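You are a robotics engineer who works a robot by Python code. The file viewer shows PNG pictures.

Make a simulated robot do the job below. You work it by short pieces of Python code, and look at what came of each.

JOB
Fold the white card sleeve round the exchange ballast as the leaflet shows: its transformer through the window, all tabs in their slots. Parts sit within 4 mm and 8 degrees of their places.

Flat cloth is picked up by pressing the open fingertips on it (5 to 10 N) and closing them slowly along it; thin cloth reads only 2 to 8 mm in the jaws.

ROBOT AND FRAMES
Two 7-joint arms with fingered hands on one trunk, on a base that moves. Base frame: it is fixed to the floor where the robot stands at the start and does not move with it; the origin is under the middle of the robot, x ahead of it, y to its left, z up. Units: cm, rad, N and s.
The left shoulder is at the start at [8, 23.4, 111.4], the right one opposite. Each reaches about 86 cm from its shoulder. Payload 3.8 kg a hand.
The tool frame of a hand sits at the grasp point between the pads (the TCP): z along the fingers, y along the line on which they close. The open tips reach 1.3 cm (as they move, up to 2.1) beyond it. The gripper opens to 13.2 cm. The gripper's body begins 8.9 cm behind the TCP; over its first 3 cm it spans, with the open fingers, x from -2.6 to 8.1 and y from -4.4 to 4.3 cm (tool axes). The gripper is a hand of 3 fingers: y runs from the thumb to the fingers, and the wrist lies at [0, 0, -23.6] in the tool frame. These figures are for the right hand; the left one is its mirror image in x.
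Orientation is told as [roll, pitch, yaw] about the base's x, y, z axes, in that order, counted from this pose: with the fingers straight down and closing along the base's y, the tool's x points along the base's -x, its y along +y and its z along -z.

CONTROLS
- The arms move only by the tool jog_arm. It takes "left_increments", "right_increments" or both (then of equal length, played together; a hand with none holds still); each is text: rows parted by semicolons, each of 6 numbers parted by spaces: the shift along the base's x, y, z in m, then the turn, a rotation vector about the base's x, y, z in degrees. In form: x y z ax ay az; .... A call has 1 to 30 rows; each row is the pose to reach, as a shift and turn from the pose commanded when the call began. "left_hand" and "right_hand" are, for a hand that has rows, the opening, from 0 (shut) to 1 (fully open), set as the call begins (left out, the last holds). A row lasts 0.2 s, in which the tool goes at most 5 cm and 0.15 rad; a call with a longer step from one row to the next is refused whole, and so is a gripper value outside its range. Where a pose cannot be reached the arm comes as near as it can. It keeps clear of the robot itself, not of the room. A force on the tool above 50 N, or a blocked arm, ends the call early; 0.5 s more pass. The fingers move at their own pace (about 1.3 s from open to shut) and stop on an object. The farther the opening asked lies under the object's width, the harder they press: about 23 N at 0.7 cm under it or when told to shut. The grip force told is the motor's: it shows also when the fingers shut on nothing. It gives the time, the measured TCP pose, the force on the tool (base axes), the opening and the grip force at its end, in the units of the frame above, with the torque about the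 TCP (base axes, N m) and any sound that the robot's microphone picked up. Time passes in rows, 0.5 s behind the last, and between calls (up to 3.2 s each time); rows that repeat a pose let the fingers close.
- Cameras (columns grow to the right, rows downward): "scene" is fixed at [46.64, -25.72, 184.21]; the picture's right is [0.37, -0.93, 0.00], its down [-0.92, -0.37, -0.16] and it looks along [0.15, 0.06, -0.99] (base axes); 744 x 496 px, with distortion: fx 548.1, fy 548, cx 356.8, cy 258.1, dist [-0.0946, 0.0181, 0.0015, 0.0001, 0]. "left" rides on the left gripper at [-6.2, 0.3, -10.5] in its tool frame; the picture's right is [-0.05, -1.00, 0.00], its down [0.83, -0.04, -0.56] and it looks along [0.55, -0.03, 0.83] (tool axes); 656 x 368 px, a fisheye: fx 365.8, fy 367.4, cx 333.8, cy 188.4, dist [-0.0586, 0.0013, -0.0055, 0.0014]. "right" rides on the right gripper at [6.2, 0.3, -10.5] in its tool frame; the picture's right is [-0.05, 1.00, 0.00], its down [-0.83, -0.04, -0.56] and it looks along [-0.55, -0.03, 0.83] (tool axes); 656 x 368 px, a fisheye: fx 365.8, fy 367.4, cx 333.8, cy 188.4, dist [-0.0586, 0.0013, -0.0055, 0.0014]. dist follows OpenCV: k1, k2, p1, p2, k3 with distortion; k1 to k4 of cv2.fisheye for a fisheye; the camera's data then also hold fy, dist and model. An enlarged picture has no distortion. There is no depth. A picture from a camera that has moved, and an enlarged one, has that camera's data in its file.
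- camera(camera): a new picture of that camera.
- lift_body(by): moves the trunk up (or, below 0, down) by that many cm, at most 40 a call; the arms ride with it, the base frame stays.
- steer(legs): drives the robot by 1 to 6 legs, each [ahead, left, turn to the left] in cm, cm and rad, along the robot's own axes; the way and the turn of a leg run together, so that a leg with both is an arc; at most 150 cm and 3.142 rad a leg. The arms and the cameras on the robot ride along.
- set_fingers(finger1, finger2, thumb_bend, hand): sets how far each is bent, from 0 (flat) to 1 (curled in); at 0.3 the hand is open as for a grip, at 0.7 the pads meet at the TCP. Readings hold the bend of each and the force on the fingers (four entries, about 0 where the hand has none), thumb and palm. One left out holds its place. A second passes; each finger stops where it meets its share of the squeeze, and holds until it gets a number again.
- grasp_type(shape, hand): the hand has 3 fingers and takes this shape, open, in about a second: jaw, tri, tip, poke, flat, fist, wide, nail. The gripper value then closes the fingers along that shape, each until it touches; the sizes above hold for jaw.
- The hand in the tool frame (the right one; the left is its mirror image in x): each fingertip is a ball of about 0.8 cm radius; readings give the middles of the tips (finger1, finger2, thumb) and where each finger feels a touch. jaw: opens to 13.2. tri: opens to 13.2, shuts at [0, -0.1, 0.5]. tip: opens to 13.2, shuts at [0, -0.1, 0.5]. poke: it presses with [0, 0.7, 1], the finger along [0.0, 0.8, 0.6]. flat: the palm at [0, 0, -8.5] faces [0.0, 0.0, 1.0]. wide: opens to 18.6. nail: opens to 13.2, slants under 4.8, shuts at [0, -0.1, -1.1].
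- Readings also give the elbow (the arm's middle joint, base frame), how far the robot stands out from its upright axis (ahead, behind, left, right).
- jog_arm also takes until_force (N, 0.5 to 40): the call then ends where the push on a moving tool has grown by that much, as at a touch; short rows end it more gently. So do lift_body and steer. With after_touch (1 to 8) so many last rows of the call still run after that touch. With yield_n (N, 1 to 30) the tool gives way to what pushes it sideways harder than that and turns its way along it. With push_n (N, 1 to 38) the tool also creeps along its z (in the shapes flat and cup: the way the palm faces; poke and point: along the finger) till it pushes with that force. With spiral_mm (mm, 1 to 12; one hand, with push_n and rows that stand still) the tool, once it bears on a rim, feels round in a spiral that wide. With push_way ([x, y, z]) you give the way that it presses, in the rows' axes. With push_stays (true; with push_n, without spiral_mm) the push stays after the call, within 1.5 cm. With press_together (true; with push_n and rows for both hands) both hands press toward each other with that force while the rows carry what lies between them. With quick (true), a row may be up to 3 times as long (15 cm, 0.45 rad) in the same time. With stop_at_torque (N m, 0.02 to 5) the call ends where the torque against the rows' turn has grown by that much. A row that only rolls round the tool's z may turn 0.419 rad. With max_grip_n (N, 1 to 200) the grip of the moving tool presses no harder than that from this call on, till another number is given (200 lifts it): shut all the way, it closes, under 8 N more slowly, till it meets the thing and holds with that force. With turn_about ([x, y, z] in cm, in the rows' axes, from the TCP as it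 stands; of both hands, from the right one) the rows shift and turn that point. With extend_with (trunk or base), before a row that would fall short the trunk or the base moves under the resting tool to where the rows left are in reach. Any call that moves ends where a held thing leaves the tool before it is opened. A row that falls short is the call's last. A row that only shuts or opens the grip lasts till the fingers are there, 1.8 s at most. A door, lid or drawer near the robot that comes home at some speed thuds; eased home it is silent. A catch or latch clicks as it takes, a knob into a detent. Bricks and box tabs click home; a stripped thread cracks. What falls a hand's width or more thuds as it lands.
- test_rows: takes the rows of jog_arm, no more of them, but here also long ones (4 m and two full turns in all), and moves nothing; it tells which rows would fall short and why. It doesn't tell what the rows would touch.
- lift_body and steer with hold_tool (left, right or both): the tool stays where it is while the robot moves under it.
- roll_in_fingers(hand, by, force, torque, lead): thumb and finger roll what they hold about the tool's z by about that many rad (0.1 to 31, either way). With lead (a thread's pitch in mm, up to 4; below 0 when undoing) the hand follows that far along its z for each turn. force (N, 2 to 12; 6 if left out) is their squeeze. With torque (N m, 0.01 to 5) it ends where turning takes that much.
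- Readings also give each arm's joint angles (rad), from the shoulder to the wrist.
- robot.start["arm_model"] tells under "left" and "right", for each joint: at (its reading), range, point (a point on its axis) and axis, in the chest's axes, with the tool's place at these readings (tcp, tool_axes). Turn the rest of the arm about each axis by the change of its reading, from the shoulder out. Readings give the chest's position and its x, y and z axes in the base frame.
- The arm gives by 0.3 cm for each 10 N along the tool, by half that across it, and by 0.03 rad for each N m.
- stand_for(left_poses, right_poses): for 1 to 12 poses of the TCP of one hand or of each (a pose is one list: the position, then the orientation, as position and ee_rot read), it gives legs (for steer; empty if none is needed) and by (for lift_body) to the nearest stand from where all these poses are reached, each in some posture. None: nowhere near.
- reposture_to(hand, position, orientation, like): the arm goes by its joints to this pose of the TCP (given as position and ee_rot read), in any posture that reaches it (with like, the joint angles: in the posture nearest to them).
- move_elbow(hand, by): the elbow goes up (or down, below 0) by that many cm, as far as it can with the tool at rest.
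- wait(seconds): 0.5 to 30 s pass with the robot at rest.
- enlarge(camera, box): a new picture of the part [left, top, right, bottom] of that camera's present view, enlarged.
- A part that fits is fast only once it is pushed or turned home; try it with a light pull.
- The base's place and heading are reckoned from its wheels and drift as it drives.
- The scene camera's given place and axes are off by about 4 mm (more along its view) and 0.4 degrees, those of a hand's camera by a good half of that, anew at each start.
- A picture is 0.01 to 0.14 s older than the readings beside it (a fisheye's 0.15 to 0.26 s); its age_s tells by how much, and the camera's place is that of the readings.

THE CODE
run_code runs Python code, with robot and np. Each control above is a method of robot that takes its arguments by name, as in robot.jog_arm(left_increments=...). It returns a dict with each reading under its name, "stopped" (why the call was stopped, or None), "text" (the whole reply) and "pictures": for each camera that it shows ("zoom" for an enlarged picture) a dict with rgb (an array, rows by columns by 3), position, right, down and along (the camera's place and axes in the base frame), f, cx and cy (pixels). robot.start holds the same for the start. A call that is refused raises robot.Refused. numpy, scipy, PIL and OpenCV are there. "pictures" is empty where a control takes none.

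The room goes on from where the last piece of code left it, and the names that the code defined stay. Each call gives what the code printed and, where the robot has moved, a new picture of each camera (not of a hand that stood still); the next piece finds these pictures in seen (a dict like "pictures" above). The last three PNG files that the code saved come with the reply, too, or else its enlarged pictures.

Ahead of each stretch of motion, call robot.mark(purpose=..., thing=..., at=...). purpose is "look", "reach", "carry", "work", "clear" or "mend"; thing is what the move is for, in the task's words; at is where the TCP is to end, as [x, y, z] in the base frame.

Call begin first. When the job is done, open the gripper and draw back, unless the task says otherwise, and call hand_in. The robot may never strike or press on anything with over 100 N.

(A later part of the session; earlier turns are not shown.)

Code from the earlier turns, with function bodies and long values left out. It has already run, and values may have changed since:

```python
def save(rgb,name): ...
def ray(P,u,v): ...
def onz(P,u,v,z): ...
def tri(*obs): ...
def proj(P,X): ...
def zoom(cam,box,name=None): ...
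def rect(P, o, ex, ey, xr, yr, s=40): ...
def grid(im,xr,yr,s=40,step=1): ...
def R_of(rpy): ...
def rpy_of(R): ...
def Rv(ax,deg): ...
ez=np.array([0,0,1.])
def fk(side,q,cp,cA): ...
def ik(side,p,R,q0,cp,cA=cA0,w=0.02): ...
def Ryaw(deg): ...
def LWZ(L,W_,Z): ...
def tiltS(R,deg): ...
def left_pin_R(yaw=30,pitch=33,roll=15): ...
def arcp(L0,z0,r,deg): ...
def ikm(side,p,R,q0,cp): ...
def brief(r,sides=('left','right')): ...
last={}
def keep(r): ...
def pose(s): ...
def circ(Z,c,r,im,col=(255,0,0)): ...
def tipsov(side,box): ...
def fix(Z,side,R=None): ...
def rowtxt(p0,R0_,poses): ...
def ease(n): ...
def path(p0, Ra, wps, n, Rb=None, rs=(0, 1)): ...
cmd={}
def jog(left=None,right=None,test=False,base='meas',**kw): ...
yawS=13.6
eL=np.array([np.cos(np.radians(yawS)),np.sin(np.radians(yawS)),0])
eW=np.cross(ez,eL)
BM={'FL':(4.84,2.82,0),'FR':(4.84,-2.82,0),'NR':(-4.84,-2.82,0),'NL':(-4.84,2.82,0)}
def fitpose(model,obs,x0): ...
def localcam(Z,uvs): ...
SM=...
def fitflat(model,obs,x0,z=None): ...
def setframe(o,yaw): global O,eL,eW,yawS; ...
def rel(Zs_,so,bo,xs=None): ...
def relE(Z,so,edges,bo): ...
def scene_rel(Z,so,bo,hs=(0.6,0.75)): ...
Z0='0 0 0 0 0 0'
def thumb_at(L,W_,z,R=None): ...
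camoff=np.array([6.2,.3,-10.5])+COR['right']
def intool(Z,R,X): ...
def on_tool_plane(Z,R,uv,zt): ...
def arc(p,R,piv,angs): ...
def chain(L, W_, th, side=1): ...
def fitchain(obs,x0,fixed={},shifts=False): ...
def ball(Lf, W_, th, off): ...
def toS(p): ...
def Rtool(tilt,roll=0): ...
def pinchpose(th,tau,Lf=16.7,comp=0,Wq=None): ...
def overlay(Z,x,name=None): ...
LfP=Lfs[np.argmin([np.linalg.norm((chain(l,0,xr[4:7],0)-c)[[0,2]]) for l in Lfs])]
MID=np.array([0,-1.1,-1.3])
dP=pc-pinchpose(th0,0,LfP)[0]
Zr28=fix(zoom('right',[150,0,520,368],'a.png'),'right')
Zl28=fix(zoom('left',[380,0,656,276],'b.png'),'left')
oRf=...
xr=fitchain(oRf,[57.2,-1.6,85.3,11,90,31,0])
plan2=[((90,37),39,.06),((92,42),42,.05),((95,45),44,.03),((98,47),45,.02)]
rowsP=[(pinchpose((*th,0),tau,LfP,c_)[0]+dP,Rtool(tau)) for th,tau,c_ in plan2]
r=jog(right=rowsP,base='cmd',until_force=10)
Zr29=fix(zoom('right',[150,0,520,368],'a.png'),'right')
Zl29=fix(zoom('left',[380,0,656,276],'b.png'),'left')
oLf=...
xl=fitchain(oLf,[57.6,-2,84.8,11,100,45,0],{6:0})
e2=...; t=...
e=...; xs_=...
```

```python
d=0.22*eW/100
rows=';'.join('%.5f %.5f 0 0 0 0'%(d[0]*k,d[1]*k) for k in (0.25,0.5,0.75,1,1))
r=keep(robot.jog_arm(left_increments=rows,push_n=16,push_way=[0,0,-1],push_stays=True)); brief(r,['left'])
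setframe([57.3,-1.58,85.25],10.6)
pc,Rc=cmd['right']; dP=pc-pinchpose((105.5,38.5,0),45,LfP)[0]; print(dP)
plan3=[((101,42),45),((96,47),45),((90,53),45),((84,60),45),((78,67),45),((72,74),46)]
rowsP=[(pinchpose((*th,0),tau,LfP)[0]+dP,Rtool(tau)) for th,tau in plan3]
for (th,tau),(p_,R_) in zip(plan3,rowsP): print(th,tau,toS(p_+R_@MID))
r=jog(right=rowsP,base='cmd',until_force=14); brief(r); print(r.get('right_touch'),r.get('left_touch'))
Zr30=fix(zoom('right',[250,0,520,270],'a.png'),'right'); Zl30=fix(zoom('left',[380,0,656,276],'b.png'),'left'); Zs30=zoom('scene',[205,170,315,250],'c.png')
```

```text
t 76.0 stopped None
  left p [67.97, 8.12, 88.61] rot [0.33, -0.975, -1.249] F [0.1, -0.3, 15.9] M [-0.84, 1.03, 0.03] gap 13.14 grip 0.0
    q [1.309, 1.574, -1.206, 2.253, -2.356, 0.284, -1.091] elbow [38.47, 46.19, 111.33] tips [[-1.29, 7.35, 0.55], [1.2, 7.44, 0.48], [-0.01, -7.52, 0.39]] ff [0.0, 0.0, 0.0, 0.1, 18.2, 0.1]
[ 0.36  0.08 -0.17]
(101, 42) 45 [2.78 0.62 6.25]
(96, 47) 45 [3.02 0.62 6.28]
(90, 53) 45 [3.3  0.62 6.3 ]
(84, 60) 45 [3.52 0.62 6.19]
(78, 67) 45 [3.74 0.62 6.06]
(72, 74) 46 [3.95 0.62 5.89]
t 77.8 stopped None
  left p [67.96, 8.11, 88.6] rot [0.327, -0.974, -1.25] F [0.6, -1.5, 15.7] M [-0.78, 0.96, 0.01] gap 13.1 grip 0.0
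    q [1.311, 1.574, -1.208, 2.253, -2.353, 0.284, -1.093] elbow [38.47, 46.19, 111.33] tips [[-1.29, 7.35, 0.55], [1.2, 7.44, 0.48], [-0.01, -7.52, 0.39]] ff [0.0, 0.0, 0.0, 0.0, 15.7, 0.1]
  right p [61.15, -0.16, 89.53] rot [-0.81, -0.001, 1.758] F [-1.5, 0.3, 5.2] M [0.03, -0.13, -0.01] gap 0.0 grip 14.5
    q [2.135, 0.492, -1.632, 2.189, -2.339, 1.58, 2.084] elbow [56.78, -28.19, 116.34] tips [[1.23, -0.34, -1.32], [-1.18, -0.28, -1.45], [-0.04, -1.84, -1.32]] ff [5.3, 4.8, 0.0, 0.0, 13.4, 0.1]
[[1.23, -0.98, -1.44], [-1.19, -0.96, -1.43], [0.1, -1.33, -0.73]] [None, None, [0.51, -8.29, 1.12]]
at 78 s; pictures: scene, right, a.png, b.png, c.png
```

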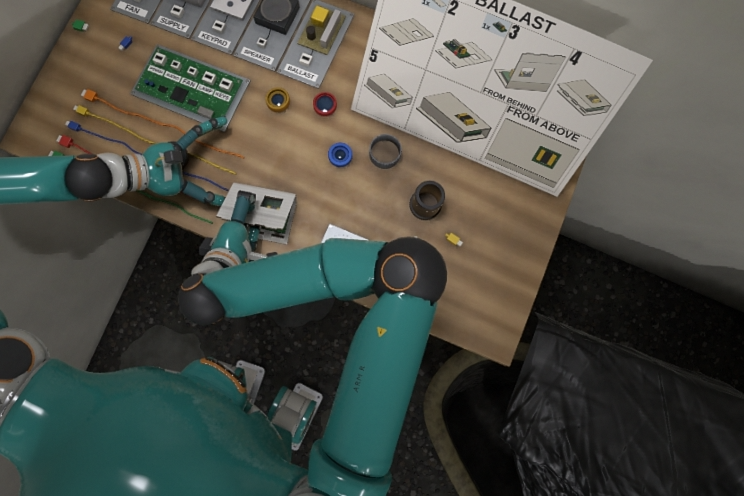

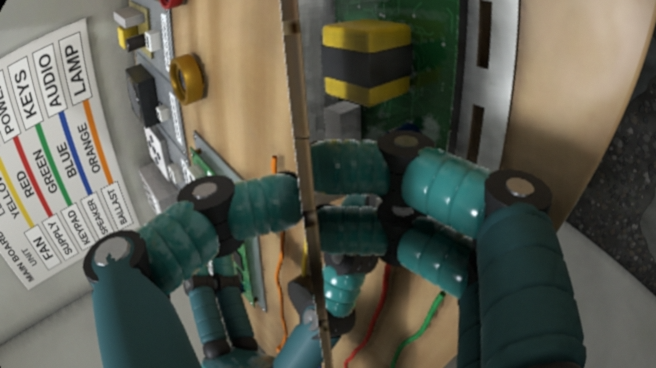

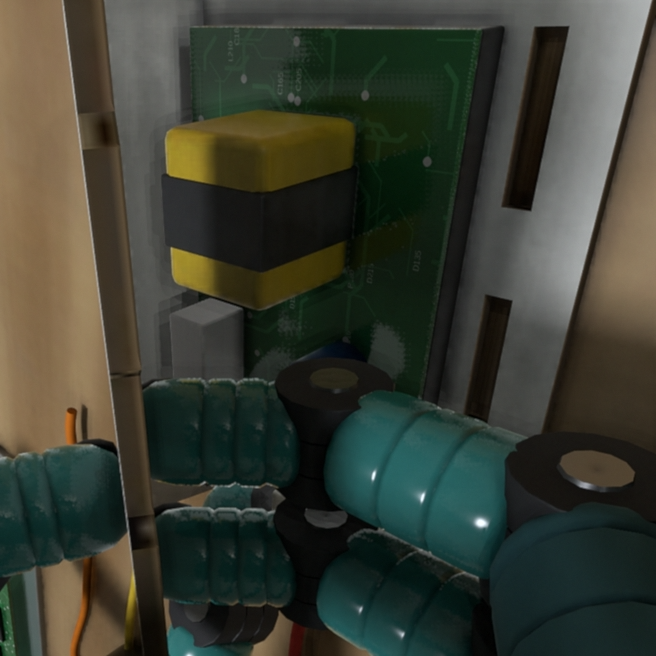

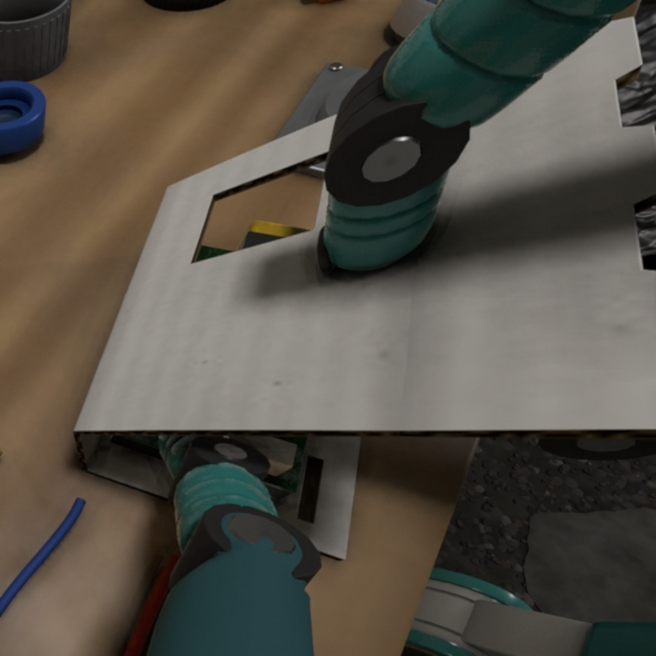

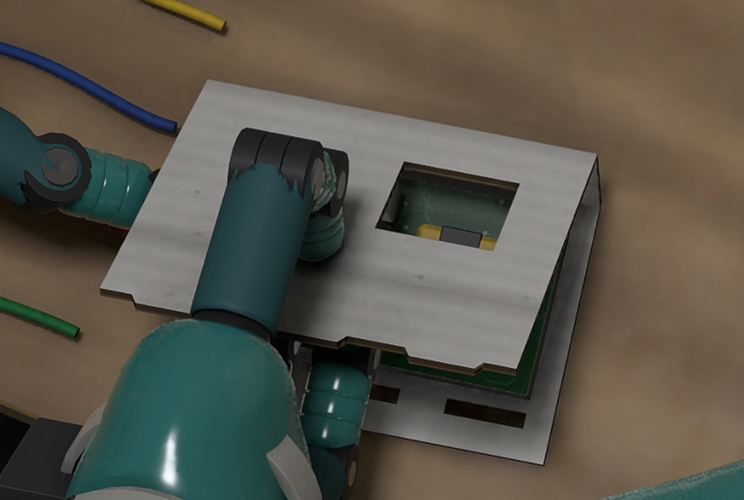

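```python
oLf=[(Zl30,n,uv) for n,uv in [('NL',(346,557)),('sLNL',(313,522)),('sLFL',(298,519)),('sLNR',(323,459))]]+[(Zl30,(10.8,5.87),(75,431),-1),(Zl30,(10.8,-5.87),(168,186),-1),(Zl30,'wNR',(214,195),-1),(Zl30,'wNL',(191,263),-1),(Zl30,'wFL',(315,229),-1),(Zl30,(17.7,5.87),(402,430),-1),(Zl30,(8.08,5.87),(86,468),0),(Zl30,'FR',(631,16),-1)]
xl=fitchain(oLf,[57.6,-2,84.8,11,75,70,0])
oS=[(Zs30,n,uv) for n,uv in [('NR',(545,464)),('sRNR',(523,428)),('sRNL',(444,414)),('sRFL',(448,398))]]+[(Zs30,(10.8,5.87),(208,80),-1),(Zs30,(10.8,-5.87),(597,154),-1),(Zs30,'wNR',(520,183),-1),(Zs30,'wNL',(404,162),-1),(Zs30,'wFL',(375,228),-1),(Zs30,'wFR',(494,250),-1),(Zs30,'FL',(100,289),-1),(Zs30,'FR',(517,368),-1),(Zs30,(8.08,-5.87),(601,204),0)]
xsn=fitchain(oS,[57.8,-1.25,85.44,10.8,75,70,0],{2:85.44})
print('ballast corner',Rv(ez,xsn[3]).T@(onz(Zs30,529,399,85.44)-xsn[:3]))
Fs=[]
r=keep(robot.wait(seconds=1.0)); brief(r)
```

```text
[57.67 -1.94 84.89 10.34 75.5  70.16  3.54] 26.3
[57.81 -1.26 85.44 10.99 73.46 71.63  0.17] 1.3
ballast corner [ 1.82 -5.01  0.  ]
t 78.8 stopped None
  left p [67.95, 8.13, 88.61] rot [0.325, -0.974, -1.25] F [0.2, -1.4, 15.5] M [-0.83, 0.98, 0.06] gap 13.2 grip 0.0
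    q [1.311, 1.576, -1.21, 2.253, -2.351, 0.283, -1.094] elbow [38.64, 45.94, 111.59] tips [[-1.29, 7.35, 0.55], [1.2, 7.44, 0.48], [-0.02, -7.34, 0.4]] ff [0.0, 0.0, 0.1, 0.0, 15.8, 0.1]
  right p [61.16, -0.16, 89.53] rot [-0.808, -0.002, 1.757] F [-1.3, 0.8, 4.1] M [-0.01, -0.09, 0.05] gap 0.0 grip 14.6
    q [2.135, 0.492, -1.632, 2.189, -2.339, 1.58, 2.084] elbow [56.78, -28.19, 116.34] tips [[1.23, -0.34, -1.32], [-1.18, -0.28, -1.45], [-0.04, -1.84, -1.32]] ff [5.1, 4.8, 0.0, 0.0, 12.7, 0.1]
at 79 s; pictures: scene
```

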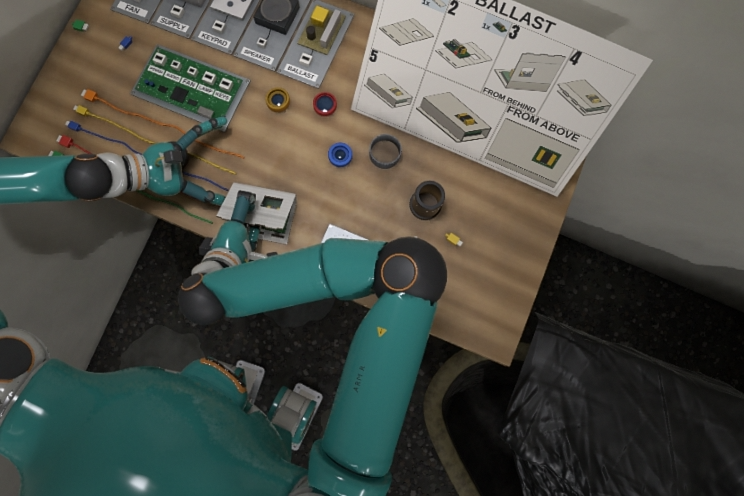

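```python
plan3=[((68,78),46),((65,81),46)]
rowsP=[(pinchpose((*th,0),tau,LfP)[0]+dP,Rtool(tau)) for th,tau in plan3]
r=jog(right=rowsP,base='cmd',until_force=14); brief(r,['right'])
robot.mark(purpose='clear',thing='card sleeve (let go of the top panel)',at=list(rowsP[-1][0]))
pc,Rc=cmd['right']
r=jog(right=[(pc,Rc)]*2,base='cmd',right_hand=0.25); brief(r); print(r.get('right_touch'))
Zr31=fix(zoom('right',[150,0,520,368],'a.png'),'right'); Zl31=fix(zoom('left',[380,0,656,276],'b.png'),'left'); Zs31=zoom('scene',[205,170,315,250],'c.png')
```

```text
t 79.7 stopped None
  right p [61.51, -0.04, 89.54] rot [-0.809, -0.001, 1.758] F [-2.5, -0.2, 4.7] M [0.02, -0.12, -0.01] gap 0.0 grip 13.8
    q [2.131, 0.492, -1.635, 2.182, -2.344, 1.574, 2.08] elbow [56.84, -28.54, 116.5] tips [[1.23, -0.34, -1.32], [-1.15, -0.35, -1.27], [-0.04, -1.84, -1.32]] ff [5.1, 4.6, 0.0, 0.1, 12.6, 0.0]
t 82.0 stopped None
  left p [67.96, 8.13, 88.61] rot [0.322, -0.973, -1.248] F [-1.0, -0.1, 15.5] M [-0.82, 1.05, 0.06] gap 13.19 grip 0.0
    q [1.314, 1.576, -1.211, 2.253, -2.347, 0.281, -1.096] elbow [38.42, 46.0, 111.59] tips [[-1.29, 7.35, 0.55], [1.2, 7.44, 0.48], [0.03, -7.38, 0.51]] ff [0.0, 0.1, 0.0, 0.0, 16.4, 0.0]
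  right p [61.35, -0.13, 89.57] rot [-0.817, -0.005, 1.757] F [0.0, -0.3, -0.3] M [0.01, 0.04, -0.02] gap 4.09 grip 0.0
    q [2.131, 0.49, -1.635, 2.187, -2.351, 1.581, 2.086] elbow [56.93, -28.5, 116.12] tips [[1.19, 2.4, -1.04], [-1.22, 2.42, -1.07], [-0.06, -3.29, -1.06]] ff [0.0, 0.0, 0.0, 0.0, 0.4, 0.0]
None
at 84 s; pictures: scene, right, a.png, b.png, c.png
```

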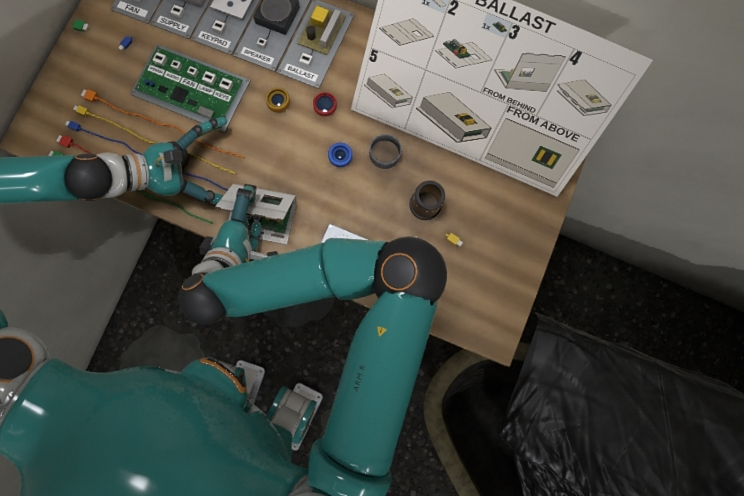

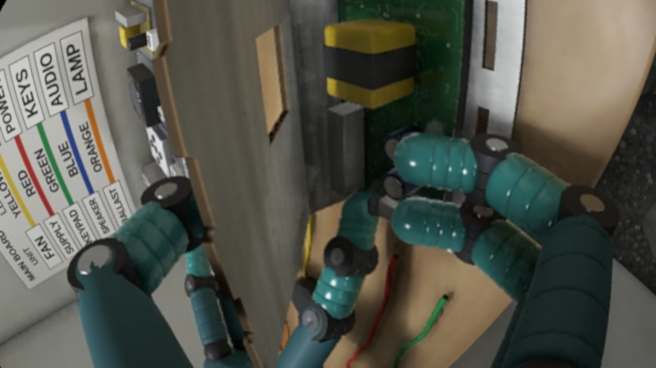

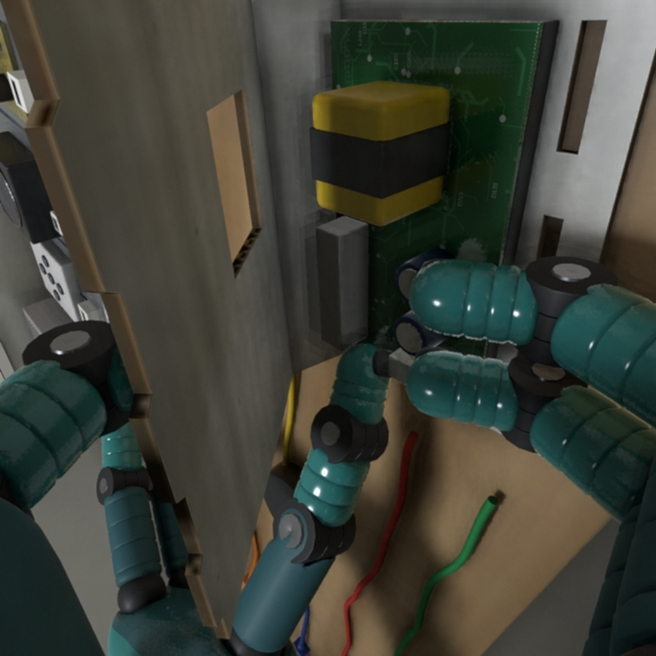

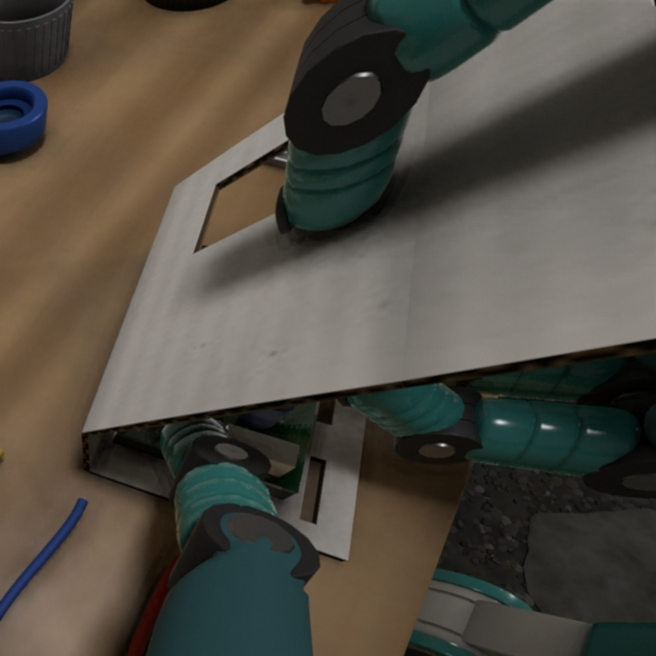

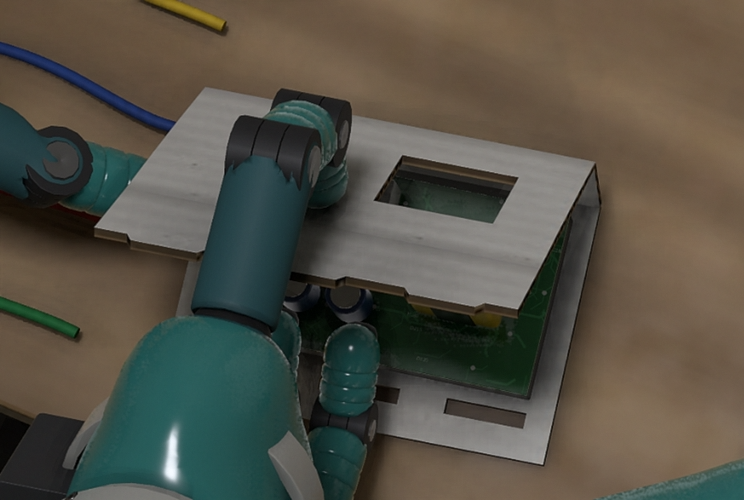

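```python
oS=[(Zs31,n,uv) for n,uv in [('NR',(545,464)),('sRNR',(523,428)),('sRNL',(444,414)),('sRFL',(448,398))]]+[(Zs31,(10.8,5.87),(206,88),-1),(Zs31,(10.8,-5.87),(596,162),-1),(Zs31,'wNR',(519,177),-1),(Zs31,'wNL',(403,156),-1),(Zs31,'wFL',(374,200),-1),(Zs31,'wFR',(493,223),-1),(Zs31,'FL',(95,228),-1),(Zs31,'FR',(519,308),-1),(Zs31,(8.08,-5.87),(601,204),0)]
xsn=fitchain(oS,[57.8,-1.25,85.44,10.8,75,55,0],{2:85.44})
oRf=[(Zr31,n,uv) for n,uv in [('wFR',(207,111)),('wNR',(241,90)),('wNL',(260,227)),('wFL',(235,277)),('sRNR',(607,20)),('sRNL',(578,153)),('sRFR',(582,20)),('sRFL',(557,152))]]+[(Zr31,(20.22,-2.73),(117,293)),(Zr31,(20.22,1.13),(184,499)),(Zr31,(8.08,5.87),(293,372))]
xr=fitchain(oRf,[57.2,-1.6,85.3,11,75,55,0])
p,R=pose('right'); print([toS(p+R@np.array(t)) for t in last['right_fingertips']])
```

```text
[57.81 -1.26 85.43 10.94 79.38 51.56  0.43] 1.5
[57.44 -1.62 85.21 10.86 74.8  58.2  -4.9 ] 54.9
[array([ 1.85, -0.51,  3.28]), array([1.81, 1.9 , 3.29]), array([5.73, 0.73, 7.44])]
at 84 s; pictures: none, as the robot has not moved
```

```python
from scipy.interpolate import CubicSpline
setframe([57.3,-1.58,85.25],10.75)
FN=np.array([0,2.41,-1.05])
p,R=pose('right'); f0=toS(p+R@FN); print(f0)
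key=np.array([[f0[0],f0[1],f0[2],46.6],[-0.2,0.5,6.0,39],[-1.2,0.2,9.2,27],[-0.2,-0.4,12.4,15],[3.0,-1.3,14.0,6],[6.8,-1.93,14.2,0]])
cs=CubicSpline(np.arange(6),key,bc_type='natural'); K=cs(5*ease(15))
right=[(LWZ(*k[:3])-Rtool(k[3])@FN,Rtool(k[3])) for k in K]
robot.mark(purpose='reach',thing='card sleeve (outside of the top)',at=list(right[-1][0]))
t=jog(right=right,test=True)
if 'every row is in reach' in t['text']:
    r=jog(right=right); brief(r)
    r=keep(robot.grasp_type(shape='jaw',hand='right')); brief(r,['right'])
    Zr32=fix(zoom('right',[190,0,500,310],'a.png'),'right'); Zl32=fix(zoom('left',[380,0,656,276],'b.png'),'left')
```

```text
[1.83 0.68 3.28]
every row is in reach
right fingertips at the last pose, as now bent (base frame): [[64.9, -3.4, 99.0], [64.4, -1.1, 99.1], [70.2, -1.2, 99.1]]
t 88.8 stopped None
  left p [67.97, 8.13, 88.6] rot [0.325, -0.974, -1.247] F [0.3, -0.2, 17.3] M [-0.81, 1.04, 0.01] gap 13.18 grip 0.1
    q [1.316, 1.58, -1.21, 2.255, -2.344, 0.283, -1.098] elbow [38.66, 46.32, 111.33] tips [[-1.29, 7.35, 0.55], [1.2, 7.44, 0.48], [0.01, -7.48, 0.42]] ff [0.0, 0.0, 0.0, 0.0, 16.6, 0.0]
  right p [66.97, -1.62, 98.08] rot [0.009, 0.001, 1.765] F [0.7, 0.2, 0.7] M [-0.01, 0.02, -0.04] gap 3.34 grip 0.1
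    q [2.173, 0.531, -1.302, 1.346, -1.353, 1.66, 1.103] elbow [56.4, -29.31, 118.78] tips [[1.19, 2.4, -1.04], [-1.22, 2.42, -1.07], [-0.07, -2.65, -1.07]] ff [0.0, 0.0, 0.1, 0.1, 0.0, 0.1]
t 89.7 stopped None
  right p [67.09, -1.65, 97.97] rot [0.009, 0.001, 1.763] F [1.0, 0.8, 0.1] M [0.01, 0.01, 0.01] gap 12.53 grip 0.1
    q [2.173, 0.532, -1.302, 1.347, -1.354, 1.658, 1.105] elbow [56.4, -29.31, 118.78] tips [[1.21, 7.13, 0.58], [-1.25, 7.03, 0.59], [0.06, -7.25, 0.5]] ff [0.0, 0.1, 0.0, 0.0, 0.0, 0.1]
at 90 s; pictures: scene, right, a.png, b.png
```

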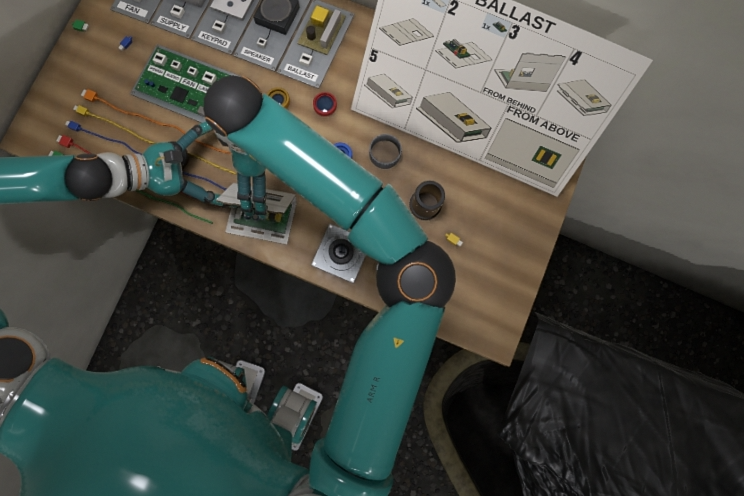

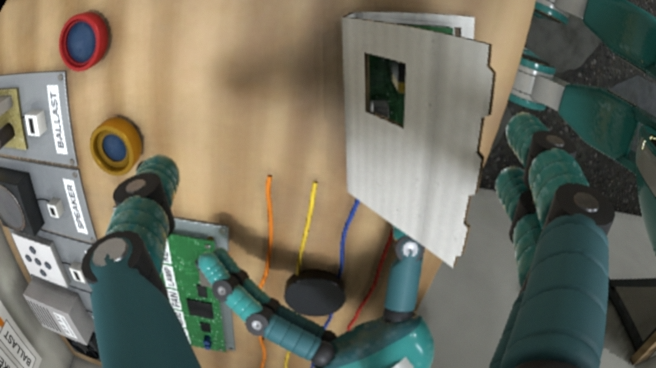

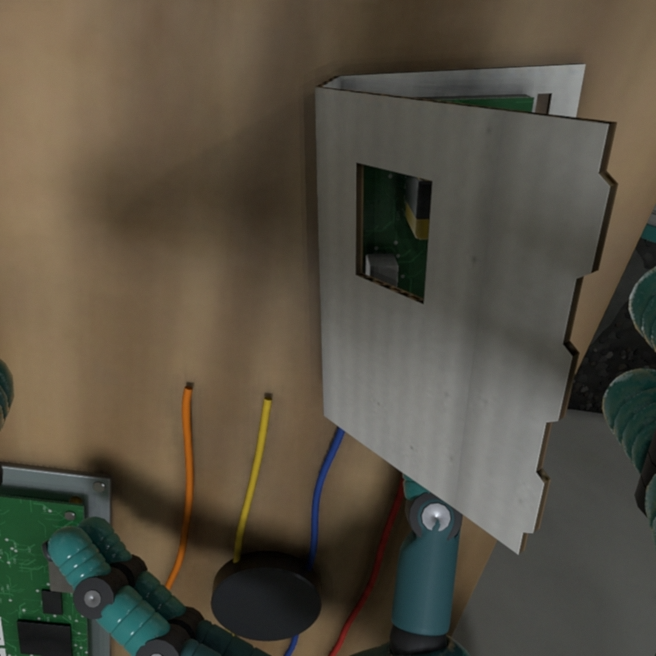

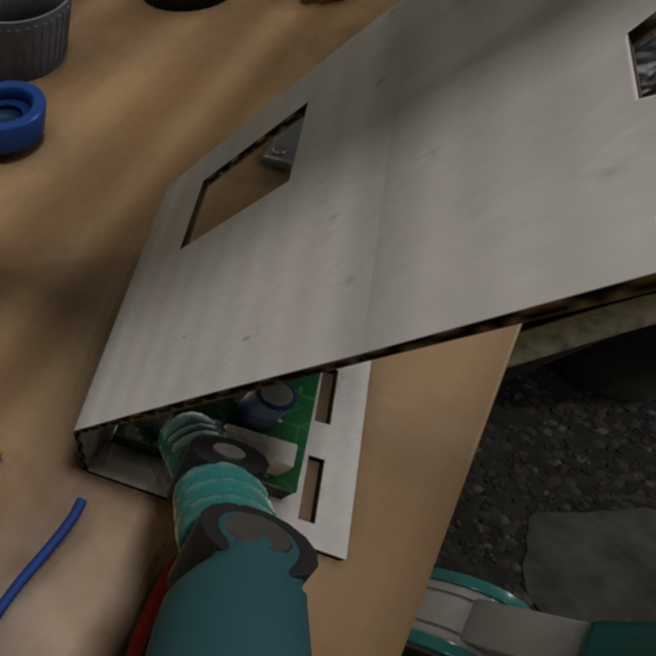

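```python
oRf=[(Zr32,'NR',(586,64)),(Zr32,'sRNR',(551,93)),(Zr32,'sRFR',(539,94)),(Zr32,(8.08,-5.87),(339,76),1),(Zr32,(10.8,-5.87),(316,88),-1),(Zr32,(10.8,5.87),(324,416),-1),(Zr32,'wNR',(357,163),-1),(Zr32,'wNL',(356,274),-1),(Zr32,'wFR',(432,180),-1),(Zr32,'wFL',(423,304),-1),(Zr32,'FR',(609,123),-1),(Zr32,'FL',(519,553),-1)]
xr=fitchain(oRf,[57.2,-1.6,85.3,11,75,50,0]); xr=fitchain(oRf,[57.2,-1.6,85.3,11,75,50,0],{2:85.25})
r=keep(robot.jog_arm(right_increments=Z0)) if False else None
print(chain(20.54,0,xr[4:7],0),chain(19.2,0,xr[4:7],-1))
```

```text
[57.42 -1.56 84.94 10.6  74.16 50.86  1.28] 2.1
[57.44 -1.58 85.03 10.63 73.88 51.57 -0.13] 6.5
[ 3.19  0.   10.43] [4.07 0.   9.41]
at 90 s; pictures: none, as the robot has not moved
```

```python
setframe([57.36,-1.57,85.17],10.7)
FJ=np.array([0,4.35,0.48]); Wc=1.93; RB_=0.75
def ballc(th,alpha=55,extra=0,droll=0):
    psi=th[0]+th[1]+th[2]-180
    if psi<=90-alpha:
        c=chain(20.54,Wc,th,-1); a=np.radians(alpha)
    else:
        c=chain(20.54-RB_*np.radians(psi-(90-alpha)+droll),Wc,th,-1); a=np.radians(90-psi)
    return c+(RB_+extra)*np.array([-np.cos(a),0,np.sin(a)])
def fpose(c,tau): R=Rtool(tau); return LWZ(*c)-R@FJ,R
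pr,Rr=pose('right')
pa,Ra=fpose(ballc((74,51,0),extra=0.6),15)
right=path(pr,Rr,[pr+[0,2,1.2],pa+[0,0,1.0],pa],7,Ra)
ths=[(74.5,52,0),(75,57,0),(76,62,1),(76,68,2),(76,74,3),(75,80,4),(74,85,5)]
right+=[fpose(ballc(th),15) for th in ths]
print(np.array([toS(p+R@FJ) for p,R in right]))
robot.mark(purpose='work',thing='card sleeve (fold the top over the ballast)',at=list(right[-1][0]))
t=jog(right=right,test=True)
if 'every row is in reach' in t['text']:
    r=jog(right=right,right_hand=0.535,max_grip_n=23); brief(r); print(r.get('right_touch'),r.get('left_touch'))
    Zr33=fix(zoom('right',[190,0,500,310],'a.png'),'right'); Zl33=fix(zoom('left',[380,0,656,276],'b.png'),'left'); Zs33=zoom('scene',[205,170,315,250],'c.png')
```

```text
[[ 5.22 -1.33 12.57]
 [ 4.96 -0.52 12.77]
 [ 4.36  0.35 12.85]
 [ 3.6   1.1  12.73]
 [ 2.95  1.62 12.43]
 [ 2.62  1.87 12.02]
 [ 2.57  1.93 11.65]
 [ 2.68  1.93 11.01]
 [ 1.93  1.93 10.44]
 [ 1.12  1.93  9.7 ]
 [ 0.44  1.93  8.88]
 [-0.14  1.93  7.98]
 [-0.51  1.93  7.17]
 [-0.74  1.93  6.48]]
every row is in reach
right fingertips at the last pose, as now bent (base frame): [[53.6, -1.7, 90.8], [53.1, 0.7, 90.9], [67.3, 2.1, 94.8]]
t 93.1 stopped None
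  left p [67.98, 8.12, 88.6] rot [0.325, -0.974, -1.249] F [0.1, -0.4, 16.9] M [-0.83, 1.0, 0.05] gap 13.14 grip 0.1
    q [1.323, 1.583, -1.208, 2.258, -2.339, 0.284, -1.1] elbow [38.56, 46.48, 111.19] tips [[-1.29, 7.35, 0.55], [1.2, 7.44, 0.48], [0.01, -7.48, 0.42]] ff [0.0, 0.0, 0.0, 0.0, 16.1, 0.0]
  right p [60.17, 0.88, 93.35] rot [-0.259, -0.002, 1.754] F [0.4, -0.3, -0.4] M [0.03, 0.02, -0.03] gap 7.08 grip 0.1
    q [2.185, 0.557, -1.389, 1.843, -1.614, 1.464, 1.585] elbow [56.52, -29.9, 118.57] tips [[1.22, 4.31, 0.48], [-1.18, 4.38, 0.49], [0.0, -4.42, 0.53]] ff [0.1, 0.1, 0.0, 0.0, 0.1, 0.1]
None [None, None, [0.41, -8.35, 1.09]]
at 93 s; pictures: scene, right, a.png, b.png, c.png
```

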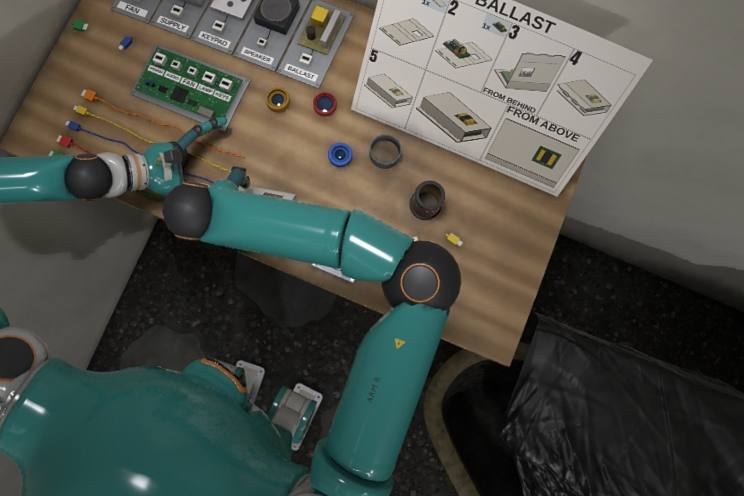

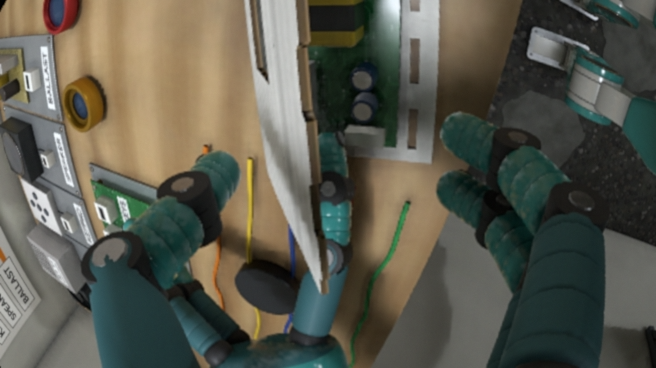

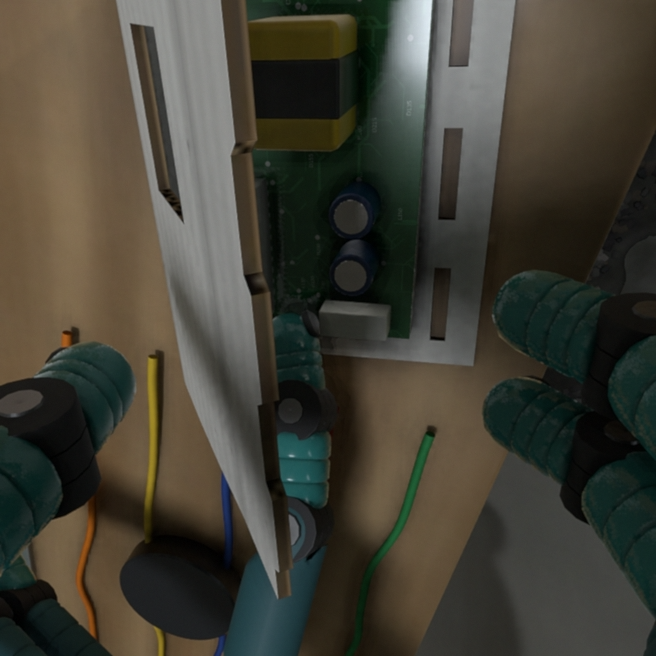

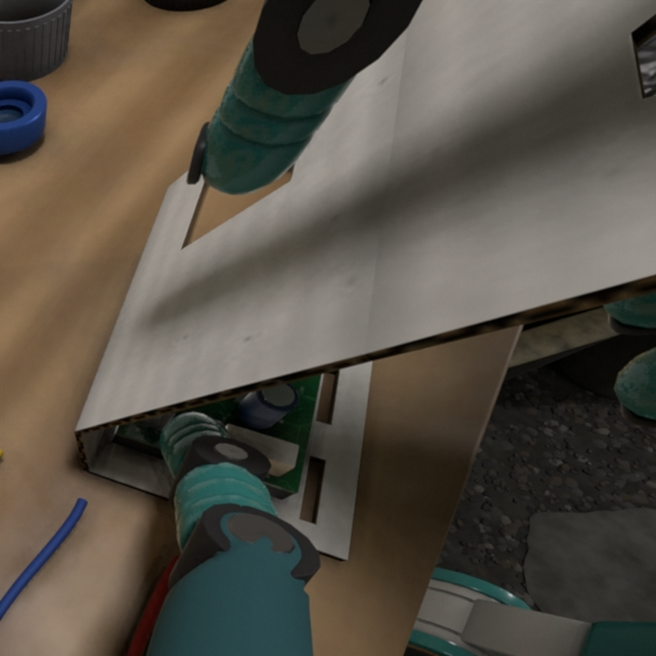

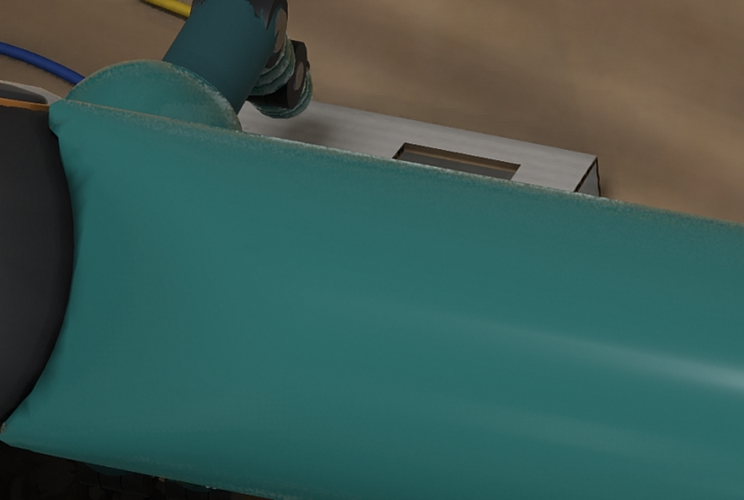

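```python
setframe([57.42,-1.57,85.22],10.7)
p,R=pose('right'); f0=toS(p+R@FJ); print(f0)
tgt=ballc((74,51,0),alpha=112,extra=0.6) if False else chain(20.54,Wc,(74,51,0),-1)+1.35*np.array([-np.cos(np.radians(112)),0,np.sin(np.radians(112))])
print(tgt)
key=np.array([[f0[0],f0[1],f0[2],15],[-0.3,Wc,9.3,5],[0.9,Wc,11.7,-7],[2.6,Wc,12.4,-17],[tgt[0],Wc,tgt[2],-23]])
K=CubicSpline(np.arange(5),key,bc_type='natural')(4*ease(10))
right=[fpose(k[:3],k[3]) for k in K]
robot.mark(purpose='mend',thing='card sleeve (fingertips onto the edge of the flap)',at=list(right[-1][0]))
t=jog(right=right,test=True)
if 'every row is in reach' in t['text']:
    r=jog(right=right); brief(r,['right'])
    Zr34=fix(zoom('right',[280,0,560,280],'a.png'),'right')
```

```text
[-0.92  1.91  6.55]
[ 3.85  1.93 11.79]
every row is in reach
right fingertips at the last pose, as now bent (base frame): [[61.1, -0.2, 96.9], [60.7, 2.1, 96.9], [68.7, 2.5, 93.5]]
t 95.6 stopped None
  right p [64.81, 1.78, 95.81] rot [0.402, -0.006, 1.761] F [1.2, 0.5, 0.4] M [0.0, -0.04, 0.01] gap 7.08 grip 0.0
    q [2.161, 0.216, -1.319, 0.744, -1.154, 1.909, 0.859] elbow [55.05, -19.77, 114.71] tips [[1.22, 4.31, 0.48], [-1.18, 4.38, 0.49], [0.0, -4.42, 0.53]] ff [0.0, 0.0, 0.0, 0.1, 0.1, 0.0]
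at 96 s; pictures: scene, right, a.png
```

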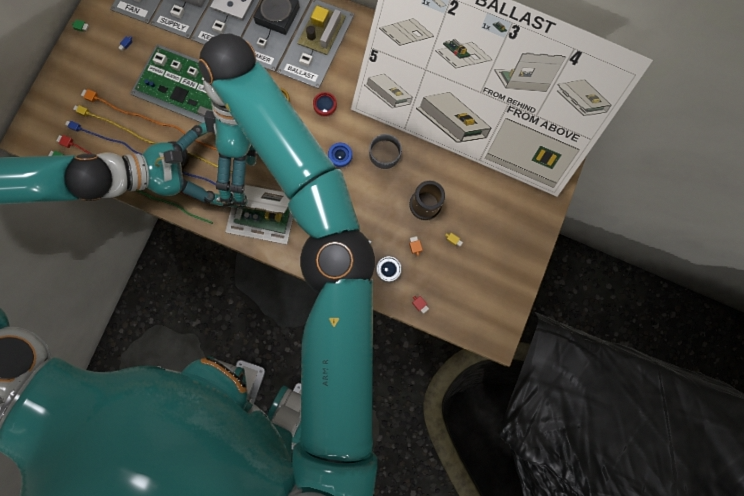

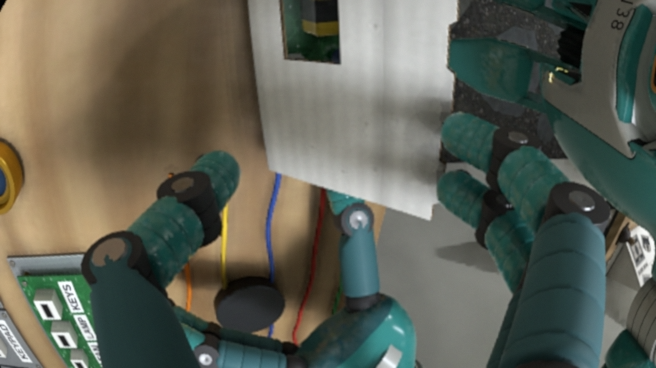

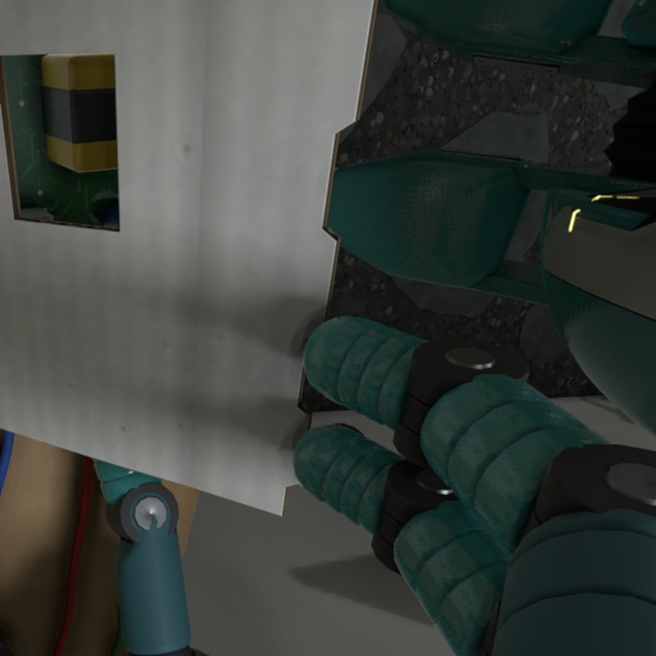

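```python
oRf=[(Zr34,'wFR',(115,54),-1),(Zr34,'wFL',(119,232),-1),(Zr34,'wNL',(14,221),-1),(Zr34,'FL',(282,516),-1),(Zr34,(20.22,-2.73),(337,133),-1),(Zr34,(20.22,-1.13),(323,228),-1),(Zr34,(20.54,-0.95),(335,237),-1),(Zr34,(20.22,2.73),(299,405),-1)]
x=fitchain(oRf,[57.4,-1.6,85.2,10.7,74,51,0],{4:74,6:0.5})
p,R=pose('right')
E=x[:3]+Rv(ez,x[3])@chain(20.54,Wc,x[4:7],-1)
Et=intool(Zr34,R,E); print('edge in tool',Et,' edge - ball in L,W,z',[(R@(Et-FJ))@a for a in (eL,eW,ez)], 'planned',chain(20.54,Wc,(74,51,0),-1)-tgt)
im=overlay(Zr34,x)
for t_ in last['right_fingertips'][:2]: circ(Zr34,Zr34['position']+R@(np.array(t_)-camoff),0.8,im)
save(im,'a.png'); print(p,cmd['right'][0])
```

```text
[57.36 -1.51 85.15 10.42 74.   52.12  0.5 ] 3.9
edge in tool [-0.07  4.33  2.03]  edge - ball in L,W,z [np.float64(-0.5863162929081729), np.float64(0.08141134799021783), np.float64(-1.4385706488847638)] planned [-0.51  0.   -1.25]
[64.81  1.78 95.81] [64.96  1.82 95.75]
at 96 s; pictures: a.png
```

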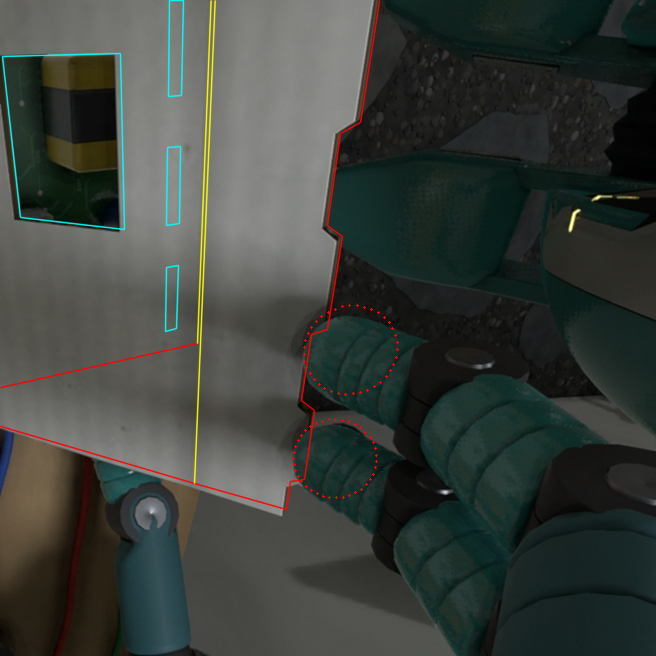

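```python
setframe([57.37,-1.56,85.08],10.7)
key=np.array([[74,52,0,-23],[76,56,1,-16],[77,60,1,-8],[77,65,2,0],[77,70,2,8],[76,75,3,15],[75,80,4,22],[74,85,5,28]],float)
K=CubicSpline(np.arange(8),key,bc_type='natural')(np.linspace(0,7,14))
def edgec(th,alpha,r=RB_): a=np.radians(alpha); return chain(20.54,Wc,th,-1)+r*np.array([-np.cos(a),0,np.sin(a)])
right=[fpose(edgec(K[0,:3],112,1.1),-23)]+[fpose(edgec(k[:3],112-(k[3]+23)),k[3]) for k in K]
print(np.array([toS(p+R@FJ) for p,R in right]))
robot.mark(purpose='work',thing='card sleeve (fold the top over the ballast)',at=list(right[-1][0]))
t=jog(right=right,test=True,base='cmd')
if 'every row is in reach' in t['text']:
    r=jog(right=right,base='cmd'); brief(r); print(r.get('right_touch'),r.get('left_touch'))
    Zr35=fix(zoom('right',[220,0,540,320],'a.png'),'right'); Zl35=fix(zoom('left',[380,0,656,276],'b.png'),'left')
```

```text
[[ 3.62  1.93 11.46]
 [ 3.49  1.93 11.14]
 [ 2.91  1.93 10.81]
 [ 2.4   1.93 10.48]
 [ 1.98  1.93 10.19]
 [ 1.6   1.93  9.87]
 [ 1.23  1.93  9.51]
 [ 0.87  1.93  9.13]
 [ 0.54  1.93  8.75]
 [ 0.27  1.93  8.39]
 [ 0.06  1.93  8.04]
 [-0.15  1.93  7.68]
 [-0.34  1.93  7.3 ]
 [-0.52  1.93  6.91]
 [-0.67  1.93  6.52]]
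every row is in reach
right fingertips at the last pose, as now bent (base frame): [[56.6, -1.1, 91.5], [56.2, 1.3, 91.5], [64.0, 1.6, 95.6]]
t 99.0 stopped None
  left p [67.94, 8.15, 88.59] rot [0.323, -0.975, -1.248] F [0.1, 0.9, 17.2] M [-0.87, 0.99, -0.02] gap 13.19 grip 0.0
    q [1.292, 1.562, -1.21, 2.241, -2.367, 0.278, -1.089] elbow [38.44, 46.11, 111.54] tips [[-1.29, 7.35, 0.55], [1.2, 7.44, 0.48], [-0.01, -7.43, 0.5]] ff [0.1, 0.0, 0.1, 0.0, 22.8, 0.0]
  right p [59.94, 0.64, 94.07] rot [-0.487, -0.001, 1.761] F [-1.4, 0.6, 1.3] M [-0.02, 0.13, 0.04] gap 7.0 grip 0.1
    q [2.208, 0.559, -1.452, 2.021, -1.848, 1.454, 1.796] elbow [55.8, -29.65, 120.58] tips [[1.22, 4.31, 0.48], [-1.18, 4.38, 0.49], [0.0, -4.42, 0.53]] ff [1.4, 1.5, 0.0, 0.0, 0.1, 0.0]
[[1.4, 4.34, 1.35], [-1.17, 4.24, 1.3], None] [None, None, [0.53, -8.3, 1.08]]
at 99 s; pictures: scene, right, a.png, b.png
```

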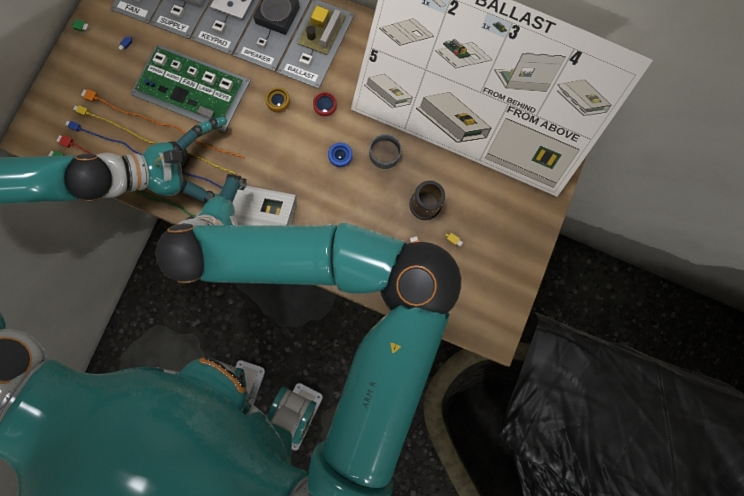

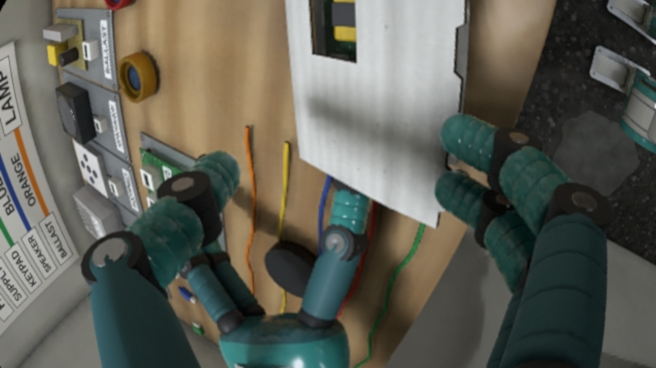

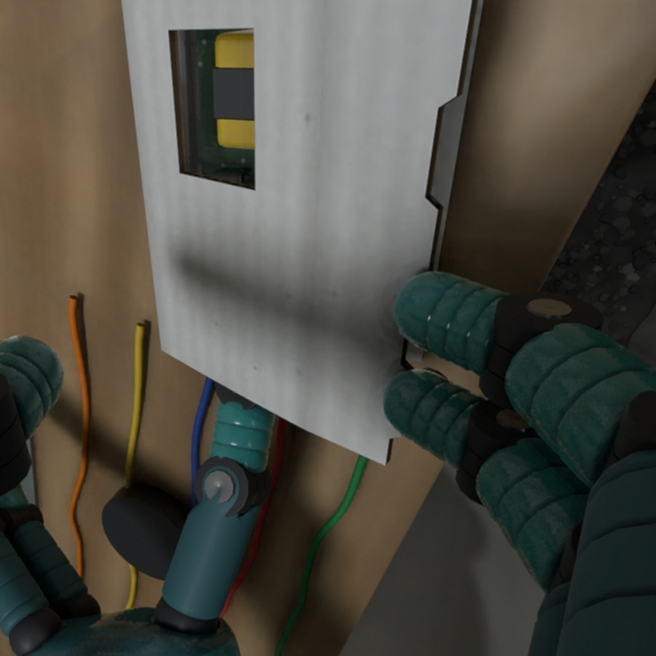

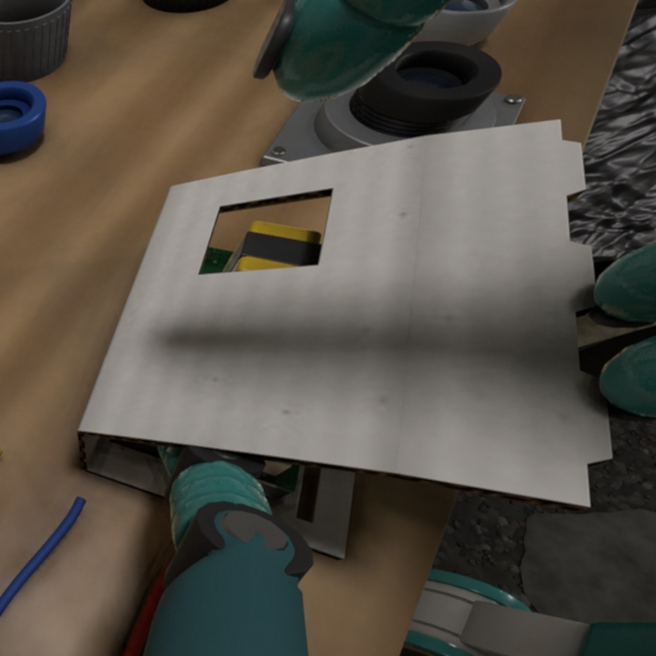

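```python
oLf=[(Zl35,n,uv) for n,uv in [('NL',(345,557)),('sLNL',(313,522)),('sLFL',(298,519))]]+[(Zl35,(10.8,5.87),(78,431),-1),(Zl35,(10.8,-5.87),(171,186),-1),(Zl35,'wNR',(219,206),-1),(Zl35,'wNL',(198,274),-1),(Zl35,'wFL',(319,265),-1),(Zl35,'wFR',(333,188),-1),(Zl35,(17.7,5.87),(394,473),-1),(Zl35,(8.08,5.87),(86,468),0),(Zl35,'FR',(560,120),-1),(Zl35,'FL',(590,506),-1)]
xl=fitchain(oLf,[57.6,-2,84.8,11,75,80,5])
p,R=pose('right'); tc=np.mean(last['right_touch'][:2],0); print('contact',toS(p+R@tc),toS(cmd['right'][0]+R@tc),'model edge',chain(20.54,Wc,xl[4:7],-1), 'crease3',chain(17.7,Wc,xl[4:7],0))
overlay(Zl35,xl,'a.png');
```

```text
[57.61 -1.98 84.78 10.61 77.34 82.    4.89] 2.5
contact [-0.24  1.56  5.81] [-0.23  1.81  5.81] model edge [-0.48  1.93  5.85] crease3 [2.22 1.93 4.96]
at 99 s; pictures: a.png
```

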